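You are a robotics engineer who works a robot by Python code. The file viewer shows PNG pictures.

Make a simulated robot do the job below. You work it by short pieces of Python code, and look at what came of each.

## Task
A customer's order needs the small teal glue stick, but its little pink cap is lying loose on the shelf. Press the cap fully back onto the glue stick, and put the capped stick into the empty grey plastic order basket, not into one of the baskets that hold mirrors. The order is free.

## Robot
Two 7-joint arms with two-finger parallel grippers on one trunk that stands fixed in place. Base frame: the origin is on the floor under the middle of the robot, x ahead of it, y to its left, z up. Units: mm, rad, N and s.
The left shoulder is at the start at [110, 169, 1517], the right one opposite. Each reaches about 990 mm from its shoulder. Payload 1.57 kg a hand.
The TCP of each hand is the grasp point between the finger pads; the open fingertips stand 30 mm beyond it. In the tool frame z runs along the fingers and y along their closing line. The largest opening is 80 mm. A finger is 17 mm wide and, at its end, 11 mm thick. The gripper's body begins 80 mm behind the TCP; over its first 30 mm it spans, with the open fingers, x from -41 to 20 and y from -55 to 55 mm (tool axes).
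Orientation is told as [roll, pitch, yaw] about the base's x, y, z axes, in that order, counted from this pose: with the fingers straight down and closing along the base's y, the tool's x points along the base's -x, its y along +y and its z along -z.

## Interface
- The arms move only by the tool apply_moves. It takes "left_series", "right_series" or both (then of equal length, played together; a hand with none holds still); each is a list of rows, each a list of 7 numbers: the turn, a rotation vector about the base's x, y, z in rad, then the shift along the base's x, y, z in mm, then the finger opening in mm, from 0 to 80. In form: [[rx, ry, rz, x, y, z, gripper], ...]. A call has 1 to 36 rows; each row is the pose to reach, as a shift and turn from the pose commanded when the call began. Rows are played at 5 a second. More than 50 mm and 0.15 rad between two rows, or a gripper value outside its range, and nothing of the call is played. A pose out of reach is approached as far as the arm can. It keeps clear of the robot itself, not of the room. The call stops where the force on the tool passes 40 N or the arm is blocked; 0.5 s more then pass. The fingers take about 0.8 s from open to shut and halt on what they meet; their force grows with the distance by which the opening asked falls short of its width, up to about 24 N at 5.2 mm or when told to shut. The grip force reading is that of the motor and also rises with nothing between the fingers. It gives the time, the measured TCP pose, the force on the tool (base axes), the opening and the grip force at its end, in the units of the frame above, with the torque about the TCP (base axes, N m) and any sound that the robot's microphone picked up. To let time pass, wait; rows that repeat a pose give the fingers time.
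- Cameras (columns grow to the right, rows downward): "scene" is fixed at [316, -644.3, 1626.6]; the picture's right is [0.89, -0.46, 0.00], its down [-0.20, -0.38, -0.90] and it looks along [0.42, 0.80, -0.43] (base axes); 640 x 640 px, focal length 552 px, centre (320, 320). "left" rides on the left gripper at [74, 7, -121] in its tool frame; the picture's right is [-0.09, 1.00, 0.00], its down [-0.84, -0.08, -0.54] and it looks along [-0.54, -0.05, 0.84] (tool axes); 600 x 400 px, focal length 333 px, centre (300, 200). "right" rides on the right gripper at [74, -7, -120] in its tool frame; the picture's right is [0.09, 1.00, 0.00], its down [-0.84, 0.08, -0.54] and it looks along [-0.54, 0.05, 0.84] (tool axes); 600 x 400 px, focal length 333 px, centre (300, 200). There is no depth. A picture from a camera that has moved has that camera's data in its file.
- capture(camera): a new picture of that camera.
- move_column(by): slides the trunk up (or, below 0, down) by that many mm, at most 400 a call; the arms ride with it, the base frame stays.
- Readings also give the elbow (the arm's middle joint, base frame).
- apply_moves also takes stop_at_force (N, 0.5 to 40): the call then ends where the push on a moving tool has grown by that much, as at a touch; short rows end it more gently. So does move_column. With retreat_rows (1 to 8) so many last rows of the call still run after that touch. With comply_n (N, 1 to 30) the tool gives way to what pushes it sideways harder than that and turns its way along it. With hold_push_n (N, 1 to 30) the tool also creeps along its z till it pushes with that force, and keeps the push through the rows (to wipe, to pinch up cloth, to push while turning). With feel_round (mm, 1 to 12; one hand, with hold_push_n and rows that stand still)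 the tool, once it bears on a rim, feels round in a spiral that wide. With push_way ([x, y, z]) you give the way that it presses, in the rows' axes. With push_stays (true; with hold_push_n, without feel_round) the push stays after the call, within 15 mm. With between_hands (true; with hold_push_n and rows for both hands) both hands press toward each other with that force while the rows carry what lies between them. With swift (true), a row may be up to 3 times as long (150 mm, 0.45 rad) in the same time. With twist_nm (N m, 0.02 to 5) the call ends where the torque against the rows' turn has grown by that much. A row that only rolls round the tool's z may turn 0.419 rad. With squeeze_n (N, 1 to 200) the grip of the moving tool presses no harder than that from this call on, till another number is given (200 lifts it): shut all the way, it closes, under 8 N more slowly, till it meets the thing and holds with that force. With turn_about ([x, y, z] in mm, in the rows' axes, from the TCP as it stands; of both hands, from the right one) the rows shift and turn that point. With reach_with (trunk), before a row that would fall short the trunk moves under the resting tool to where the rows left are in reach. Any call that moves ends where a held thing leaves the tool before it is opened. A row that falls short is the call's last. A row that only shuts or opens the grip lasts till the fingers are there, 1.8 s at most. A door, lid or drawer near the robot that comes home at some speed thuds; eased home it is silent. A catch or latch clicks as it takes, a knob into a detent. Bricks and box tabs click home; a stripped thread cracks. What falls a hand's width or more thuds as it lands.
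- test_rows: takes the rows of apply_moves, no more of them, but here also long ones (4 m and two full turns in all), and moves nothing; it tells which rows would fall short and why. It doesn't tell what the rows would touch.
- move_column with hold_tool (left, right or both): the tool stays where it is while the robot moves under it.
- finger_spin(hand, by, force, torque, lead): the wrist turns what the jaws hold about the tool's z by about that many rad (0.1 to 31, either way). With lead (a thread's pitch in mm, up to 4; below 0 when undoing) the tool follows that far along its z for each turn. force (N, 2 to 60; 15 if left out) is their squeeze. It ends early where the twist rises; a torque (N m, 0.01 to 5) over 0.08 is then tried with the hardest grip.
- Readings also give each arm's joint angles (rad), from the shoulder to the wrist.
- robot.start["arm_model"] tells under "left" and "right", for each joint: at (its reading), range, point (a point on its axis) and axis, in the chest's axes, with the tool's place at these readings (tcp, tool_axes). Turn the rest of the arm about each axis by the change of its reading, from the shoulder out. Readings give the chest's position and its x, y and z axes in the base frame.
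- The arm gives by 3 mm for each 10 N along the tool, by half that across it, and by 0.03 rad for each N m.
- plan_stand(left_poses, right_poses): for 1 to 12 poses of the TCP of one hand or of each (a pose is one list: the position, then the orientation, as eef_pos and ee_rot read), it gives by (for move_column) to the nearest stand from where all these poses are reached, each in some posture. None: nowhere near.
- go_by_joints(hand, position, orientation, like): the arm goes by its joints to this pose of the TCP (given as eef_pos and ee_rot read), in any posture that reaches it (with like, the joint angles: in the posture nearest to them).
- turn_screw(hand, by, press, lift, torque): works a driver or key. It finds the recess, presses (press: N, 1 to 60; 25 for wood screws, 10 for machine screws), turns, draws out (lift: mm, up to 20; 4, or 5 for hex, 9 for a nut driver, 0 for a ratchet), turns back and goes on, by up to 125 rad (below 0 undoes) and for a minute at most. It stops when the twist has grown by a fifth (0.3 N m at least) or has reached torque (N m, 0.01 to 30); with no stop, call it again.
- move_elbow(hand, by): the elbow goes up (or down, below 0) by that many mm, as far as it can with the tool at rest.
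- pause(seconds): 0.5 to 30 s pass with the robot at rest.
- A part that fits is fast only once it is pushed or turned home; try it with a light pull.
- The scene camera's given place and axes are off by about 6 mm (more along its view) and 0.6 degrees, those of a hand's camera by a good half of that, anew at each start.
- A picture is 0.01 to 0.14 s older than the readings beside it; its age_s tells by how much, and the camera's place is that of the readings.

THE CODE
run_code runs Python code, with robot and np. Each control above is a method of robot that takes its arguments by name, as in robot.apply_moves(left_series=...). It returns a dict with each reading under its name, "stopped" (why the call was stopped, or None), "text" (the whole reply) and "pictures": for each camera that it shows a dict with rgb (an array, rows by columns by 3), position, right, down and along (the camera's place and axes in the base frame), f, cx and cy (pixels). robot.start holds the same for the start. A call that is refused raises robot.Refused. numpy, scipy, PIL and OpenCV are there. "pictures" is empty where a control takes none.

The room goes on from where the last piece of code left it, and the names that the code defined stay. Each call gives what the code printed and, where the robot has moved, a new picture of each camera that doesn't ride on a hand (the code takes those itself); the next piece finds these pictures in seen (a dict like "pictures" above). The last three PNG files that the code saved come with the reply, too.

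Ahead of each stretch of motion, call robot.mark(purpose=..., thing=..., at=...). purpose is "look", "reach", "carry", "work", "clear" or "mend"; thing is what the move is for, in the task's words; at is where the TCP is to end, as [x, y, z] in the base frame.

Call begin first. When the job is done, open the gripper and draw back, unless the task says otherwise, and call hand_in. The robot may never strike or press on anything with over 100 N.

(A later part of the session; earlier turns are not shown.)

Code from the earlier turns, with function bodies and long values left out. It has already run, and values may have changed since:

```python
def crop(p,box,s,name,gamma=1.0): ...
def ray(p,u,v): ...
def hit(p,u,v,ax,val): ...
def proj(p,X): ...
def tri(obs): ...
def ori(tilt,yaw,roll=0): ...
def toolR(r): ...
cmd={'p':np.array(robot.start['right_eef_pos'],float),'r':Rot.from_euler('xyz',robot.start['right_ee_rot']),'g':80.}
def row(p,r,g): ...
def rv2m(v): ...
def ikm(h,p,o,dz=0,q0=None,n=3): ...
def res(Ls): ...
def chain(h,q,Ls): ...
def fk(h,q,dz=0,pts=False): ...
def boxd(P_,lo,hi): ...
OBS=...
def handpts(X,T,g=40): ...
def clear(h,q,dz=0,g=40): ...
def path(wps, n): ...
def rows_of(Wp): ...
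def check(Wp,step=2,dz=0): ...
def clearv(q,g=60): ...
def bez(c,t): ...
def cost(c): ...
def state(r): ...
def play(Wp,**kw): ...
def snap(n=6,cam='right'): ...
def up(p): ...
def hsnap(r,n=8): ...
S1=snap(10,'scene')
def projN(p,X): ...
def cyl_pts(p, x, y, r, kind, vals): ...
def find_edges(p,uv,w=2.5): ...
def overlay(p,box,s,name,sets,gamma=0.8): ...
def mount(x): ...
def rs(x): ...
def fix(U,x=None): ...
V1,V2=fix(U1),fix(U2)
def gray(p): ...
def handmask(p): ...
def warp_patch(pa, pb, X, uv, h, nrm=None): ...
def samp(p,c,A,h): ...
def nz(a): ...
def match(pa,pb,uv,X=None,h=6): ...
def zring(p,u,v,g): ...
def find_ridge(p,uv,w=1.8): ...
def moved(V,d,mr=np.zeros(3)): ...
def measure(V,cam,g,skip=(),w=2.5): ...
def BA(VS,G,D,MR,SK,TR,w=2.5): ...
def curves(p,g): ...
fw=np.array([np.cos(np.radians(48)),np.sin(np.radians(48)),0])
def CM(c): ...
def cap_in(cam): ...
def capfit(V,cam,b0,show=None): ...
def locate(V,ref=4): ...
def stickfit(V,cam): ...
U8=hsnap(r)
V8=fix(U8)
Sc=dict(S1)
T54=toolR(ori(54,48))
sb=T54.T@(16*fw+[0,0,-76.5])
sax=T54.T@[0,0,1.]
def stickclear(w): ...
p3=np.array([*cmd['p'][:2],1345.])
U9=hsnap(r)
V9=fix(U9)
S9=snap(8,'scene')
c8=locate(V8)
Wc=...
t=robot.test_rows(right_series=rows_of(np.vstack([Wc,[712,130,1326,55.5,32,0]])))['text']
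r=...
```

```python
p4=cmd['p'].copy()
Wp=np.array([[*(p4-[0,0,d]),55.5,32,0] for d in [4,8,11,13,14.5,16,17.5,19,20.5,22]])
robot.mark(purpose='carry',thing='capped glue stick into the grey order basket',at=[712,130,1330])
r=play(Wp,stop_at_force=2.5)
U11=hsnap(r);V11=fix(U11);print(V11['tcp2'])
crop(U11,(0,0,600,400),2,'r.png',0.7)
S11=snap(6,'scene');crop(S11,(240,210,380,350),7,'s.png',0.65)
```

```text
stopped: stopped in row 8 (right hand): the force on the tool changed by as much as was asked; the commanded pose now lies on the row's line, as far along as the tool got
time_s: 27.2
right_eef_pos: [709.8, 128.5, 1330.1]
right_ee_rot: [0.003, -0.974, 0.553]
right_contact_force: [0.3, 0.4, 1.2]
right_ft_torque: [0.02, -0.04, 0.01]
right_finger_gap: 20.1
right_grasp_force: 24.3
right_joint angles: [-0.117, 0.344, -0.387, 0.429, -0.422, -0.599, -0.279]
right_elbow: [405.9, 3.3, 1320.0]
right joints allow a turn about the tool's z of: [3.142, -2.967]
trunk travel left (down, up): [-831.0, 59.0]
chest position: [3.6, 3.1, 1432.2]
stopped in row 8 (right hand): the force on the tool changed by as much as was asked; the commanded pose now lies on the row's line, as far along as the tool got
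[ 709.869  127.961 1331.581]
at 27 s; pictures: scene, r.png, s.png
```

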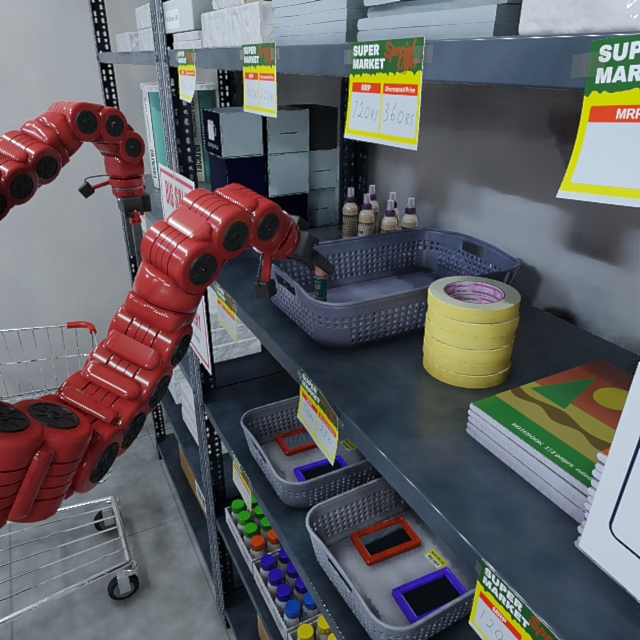

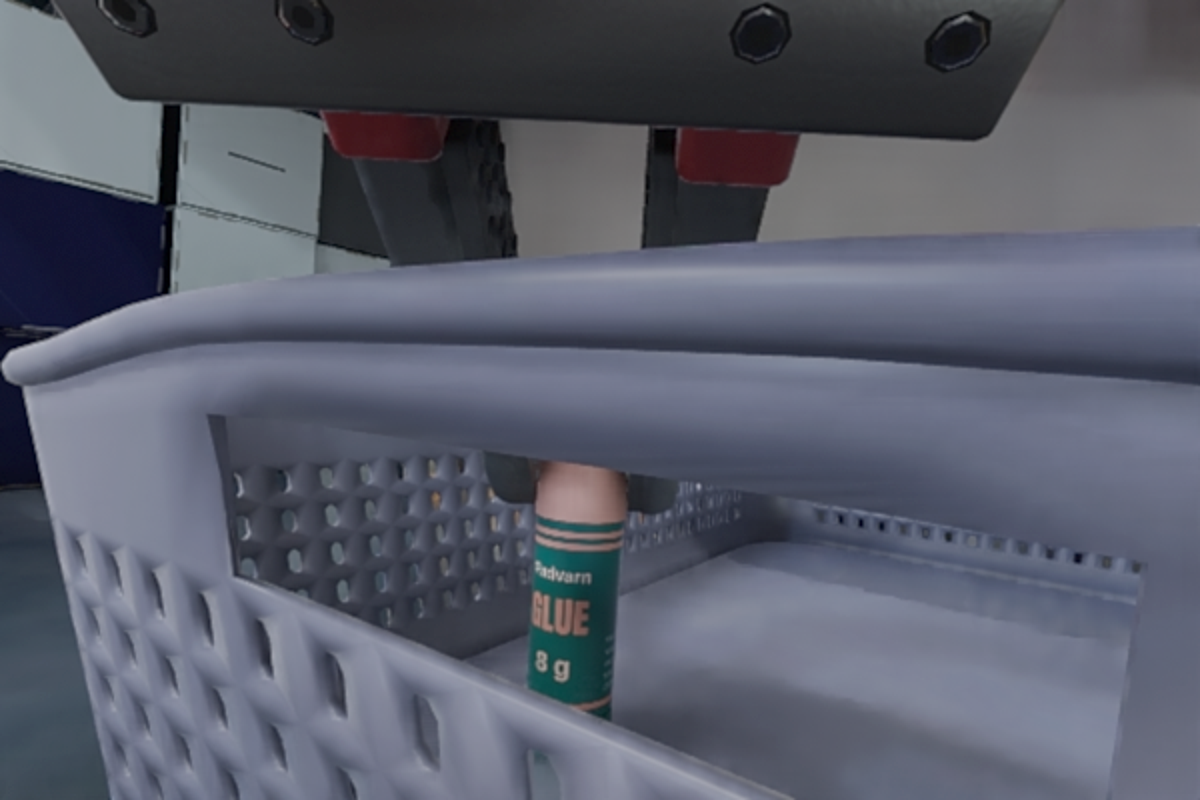

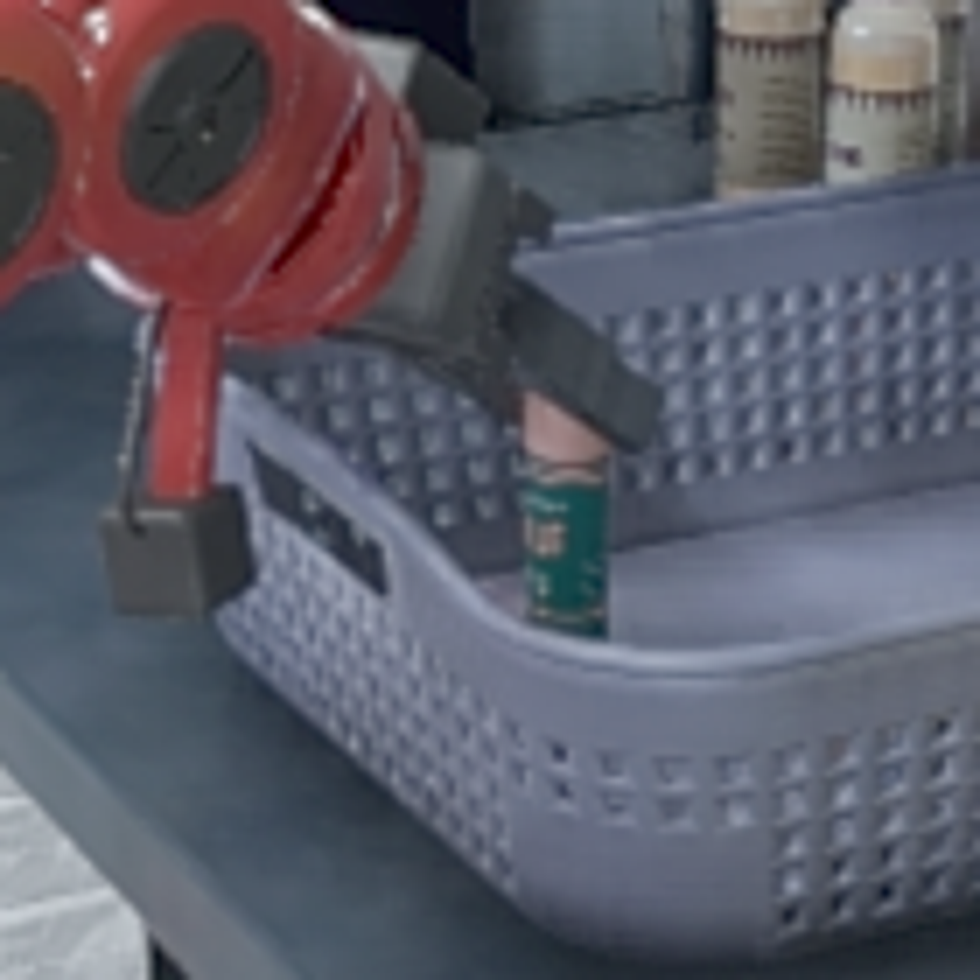

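```python
cmd['p']=np.array([712,130,1330.]);cmd['w']=np.array([712,130,1330,55.5,32,0])
Wr=path([[712,130,1330,55.5,32,46],[690,122,1366,57,31,54],[640,140,1396,59,29,60],[560,205,1400,60,28,60]],11)
check(Wr,1)
Wr=np.vstack([[712,130,1330,55.5,32,46],Wr])
print(robot.test_rows(right_series=rows_of(Wr))['text'])
```

```text
[ 708.  127. 1339.   56.   32.   48.] 0.29 [-0.02  0.35 -0.48  0.41 -0.54 -0.58 -0.29] {'tag2': 42, 'bfront': 12, 'bleft': 43}
[ 701.  124. 1351.   56.   31.   51.] 0.26 [-0.03  0.35 -0.5   0.42 -0.58 -0.59 -0.31] {'tag2': 34, 'bfront': 18, 'bleft': 48}
[ 691.  122. 1365.   57.   31.   54.] 0.22 [-0.05  0.35 -0.52  0.43 -0.64 -0.61 -0.33] {'tag2': 28, 'bfront': 20, 'bleft': 55}
[ 675.  125. 1380.   58.   30.   57.] 0.19 [-0.11  0.36 -0.53  0.45 -0.74 -0.62 -0.36] {'tag2': 30, 'bfront': 28, 'bleft': 59}
[ 654.  134. 1392.   59.   29.   59.] 0.18 [-0.2   0.36 -0.54  0.47 -0.86 -0.62 -0.38] {'tag2': 43, 'bfront': 40}
[ 632.  144. 1397.   59.   29.   60.] 0.18 [-0.31  0.36 -0.54  0.49 -0.97 -0.62 -0.41] {'bfront': 44}
[ 613.  157. 1398.   60.   28.   60.] 0.19 [-0.41  0.36 -0.53  0.5  -1.06 -0.62 -0.43] {'bfront': 46}
[ 594.  171. 1399.   60.   28.   60.] 0.2 [-0.5   0.36 -0.53  0.51 -1.12 -0.61 -0.42] {'bfront': 49}
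[ 579.  185. 1400.   60.   28.   60.] 0.22 [-0.57  0.36 -0.52  0.51 -1.17 -0.61 -0.4 ] {'bfront': 56}
[ 567.  197. 1400.   60.   28.   60.] 0.23 [-0.62  0.36 -0.51  0.51 -1.2  -0.6  -0.38] {}
[ 560.  205. 1400.   60.   28.   60.] 0.24 [-0.65  0.36 -0.51  0.51 -1.22 -0.6  -0.37] {}
[ 560.  205. 1400.   60.   28.   60.] 0.24 [-0.65  0.36 -0.51  0.51 -1.22 -0.6  -0.37] {}
every row is in reach
at 27 s; pictures: scene
```

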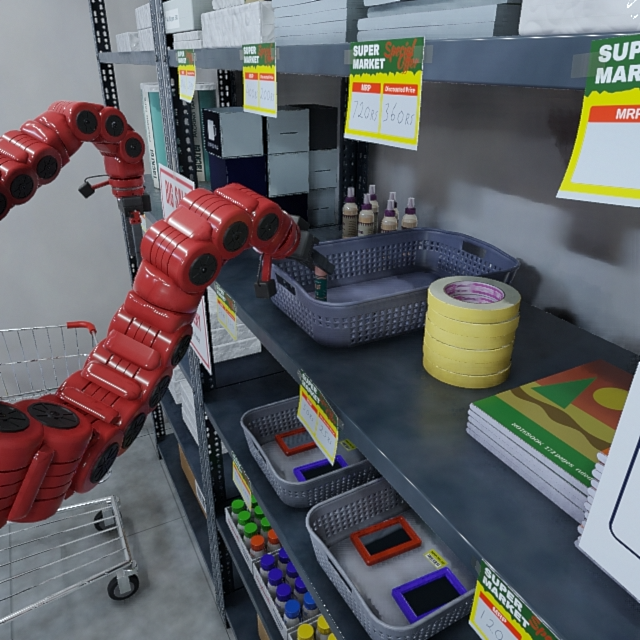

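```python
robot.mark(purpose='clear',thing='capped glue stick',at=[560,205,1400])
r=play(Wr[:1])
U12=hsnap(r,4);crop(U12,(220,210,360,380),5,'r2.png',0.7)
if r['right_finger_gap']>35:
    r=play(Wr[1:])
    U13=hsnap(r);crop(U13,(0,0,600,400),2,'r.png',0.7)
    S13=snap(8,'scene');crop(S13,(240,210,380,350),7,'s.png',0.65)
    d=np.abs(S13['flt']/S13['flt'][:,340:].mean()-S1['flt']/S1['flt'][:,340:].mean()).mean(2)*S1['flt'][:,340:].mean()
    print('changed px right of col 335:',(d[:,335:]>25).sum())
```

```text
stopped: None
time_s: 27.8
right_eef_pos: [709.5, 127.8, 1329.3]
right_ee_rot: [0.003, -0.972, 0.555]
right_contact_force: [0.4, 0.1, 0.4]
right_mean force: [0.54, 0.13, 0.72]
right_ft_torque: [0.02, 0.01, -0.01]
right_finger_gap: 45.9
right_grasp_force: 0.1
right_joint angles: [-0.115, 0.344, -0.387, 0.429, -0.422, -0.599, -0.279]
right_elbow: [405.2, 1.7, 1321.9]
right joints allow a turn about the tool's z of: [3.142, -2.967]
trunk travel left (down, up): [-831.0, 59.0]
chest position: [3.7, 3.1, 1432.2]
stopped: None
time_s: 30.5
right_eef_pos: [558.5, 203.8, 1399.6]
right_ee_rot: [-0.006, -1.046, 0.496]
right_contact_force: [-0.4, 0.4, 0.5]
right_ft_torque: [0.0, -0.01, -0.01]
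right_finger_gap: 60.0
right_grasp_force: 0.0
right_joint angles: [-0.658, 0.365, -0.496, 0.517, -1.208, -0.606, -0.384]
right_elbow: [246.7, 119.4, 1375.7]
right joints allow a turn about the tool's z of: [3.316, -2.618]
trunk travel left (down, up): [-831.0, 59.0]
chest position: [2.2, 1.5, 1433.4]
changed px right of col 335: 26
at 30 s; pictures: scene, r2.png, r.png, s.png
```

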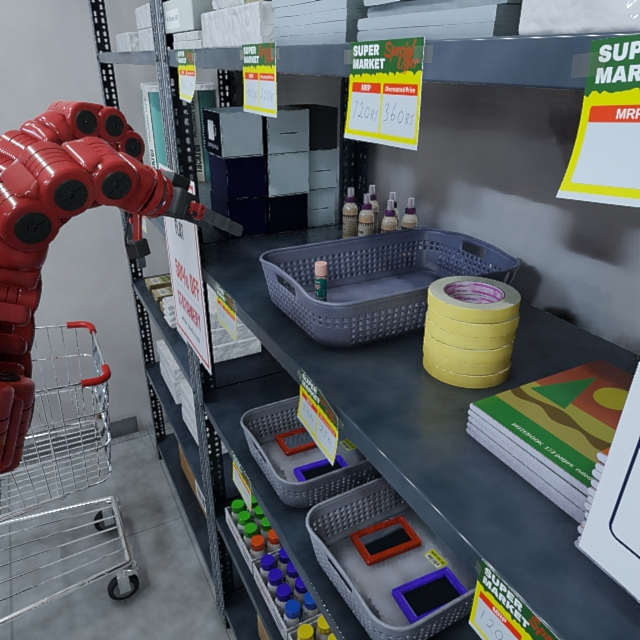

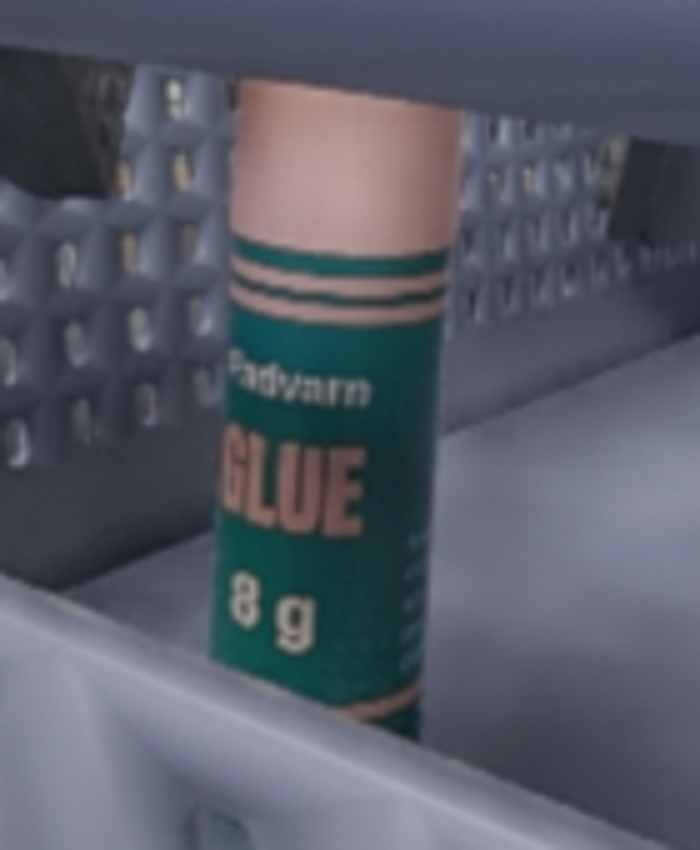

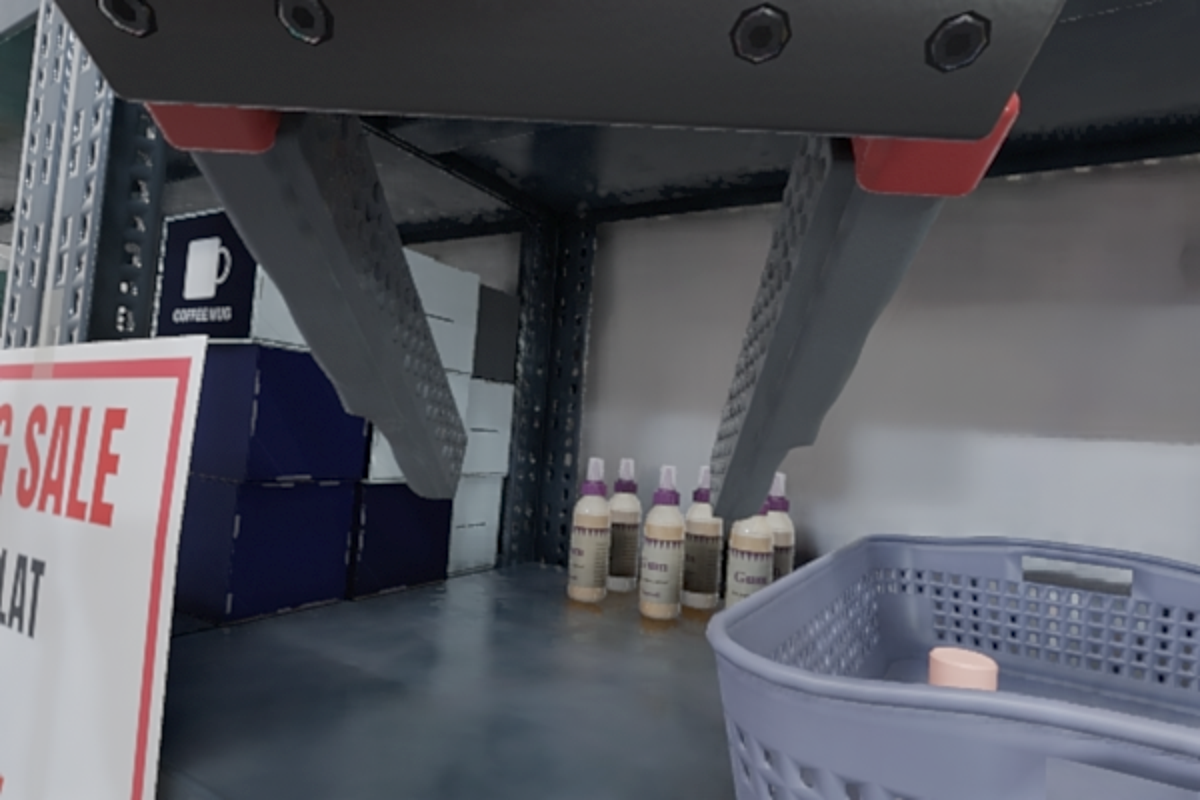

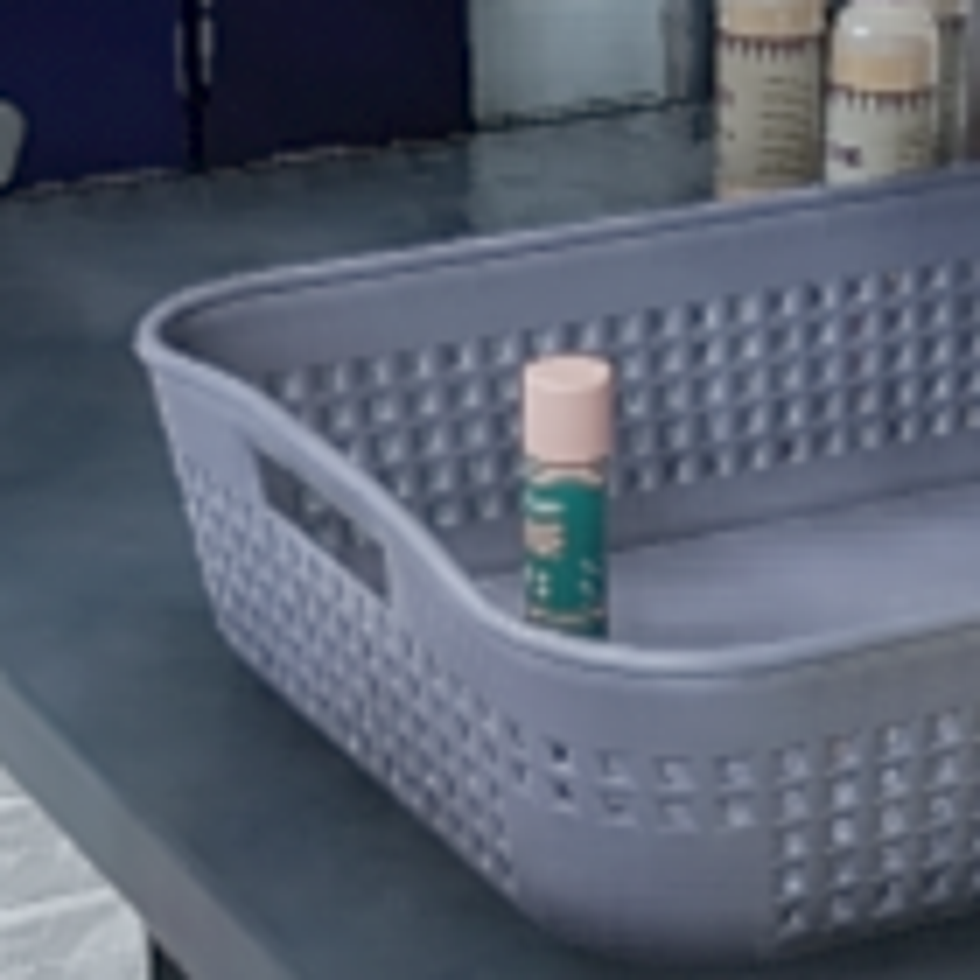

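Request:
hand_in()

```text
Handed in.
```

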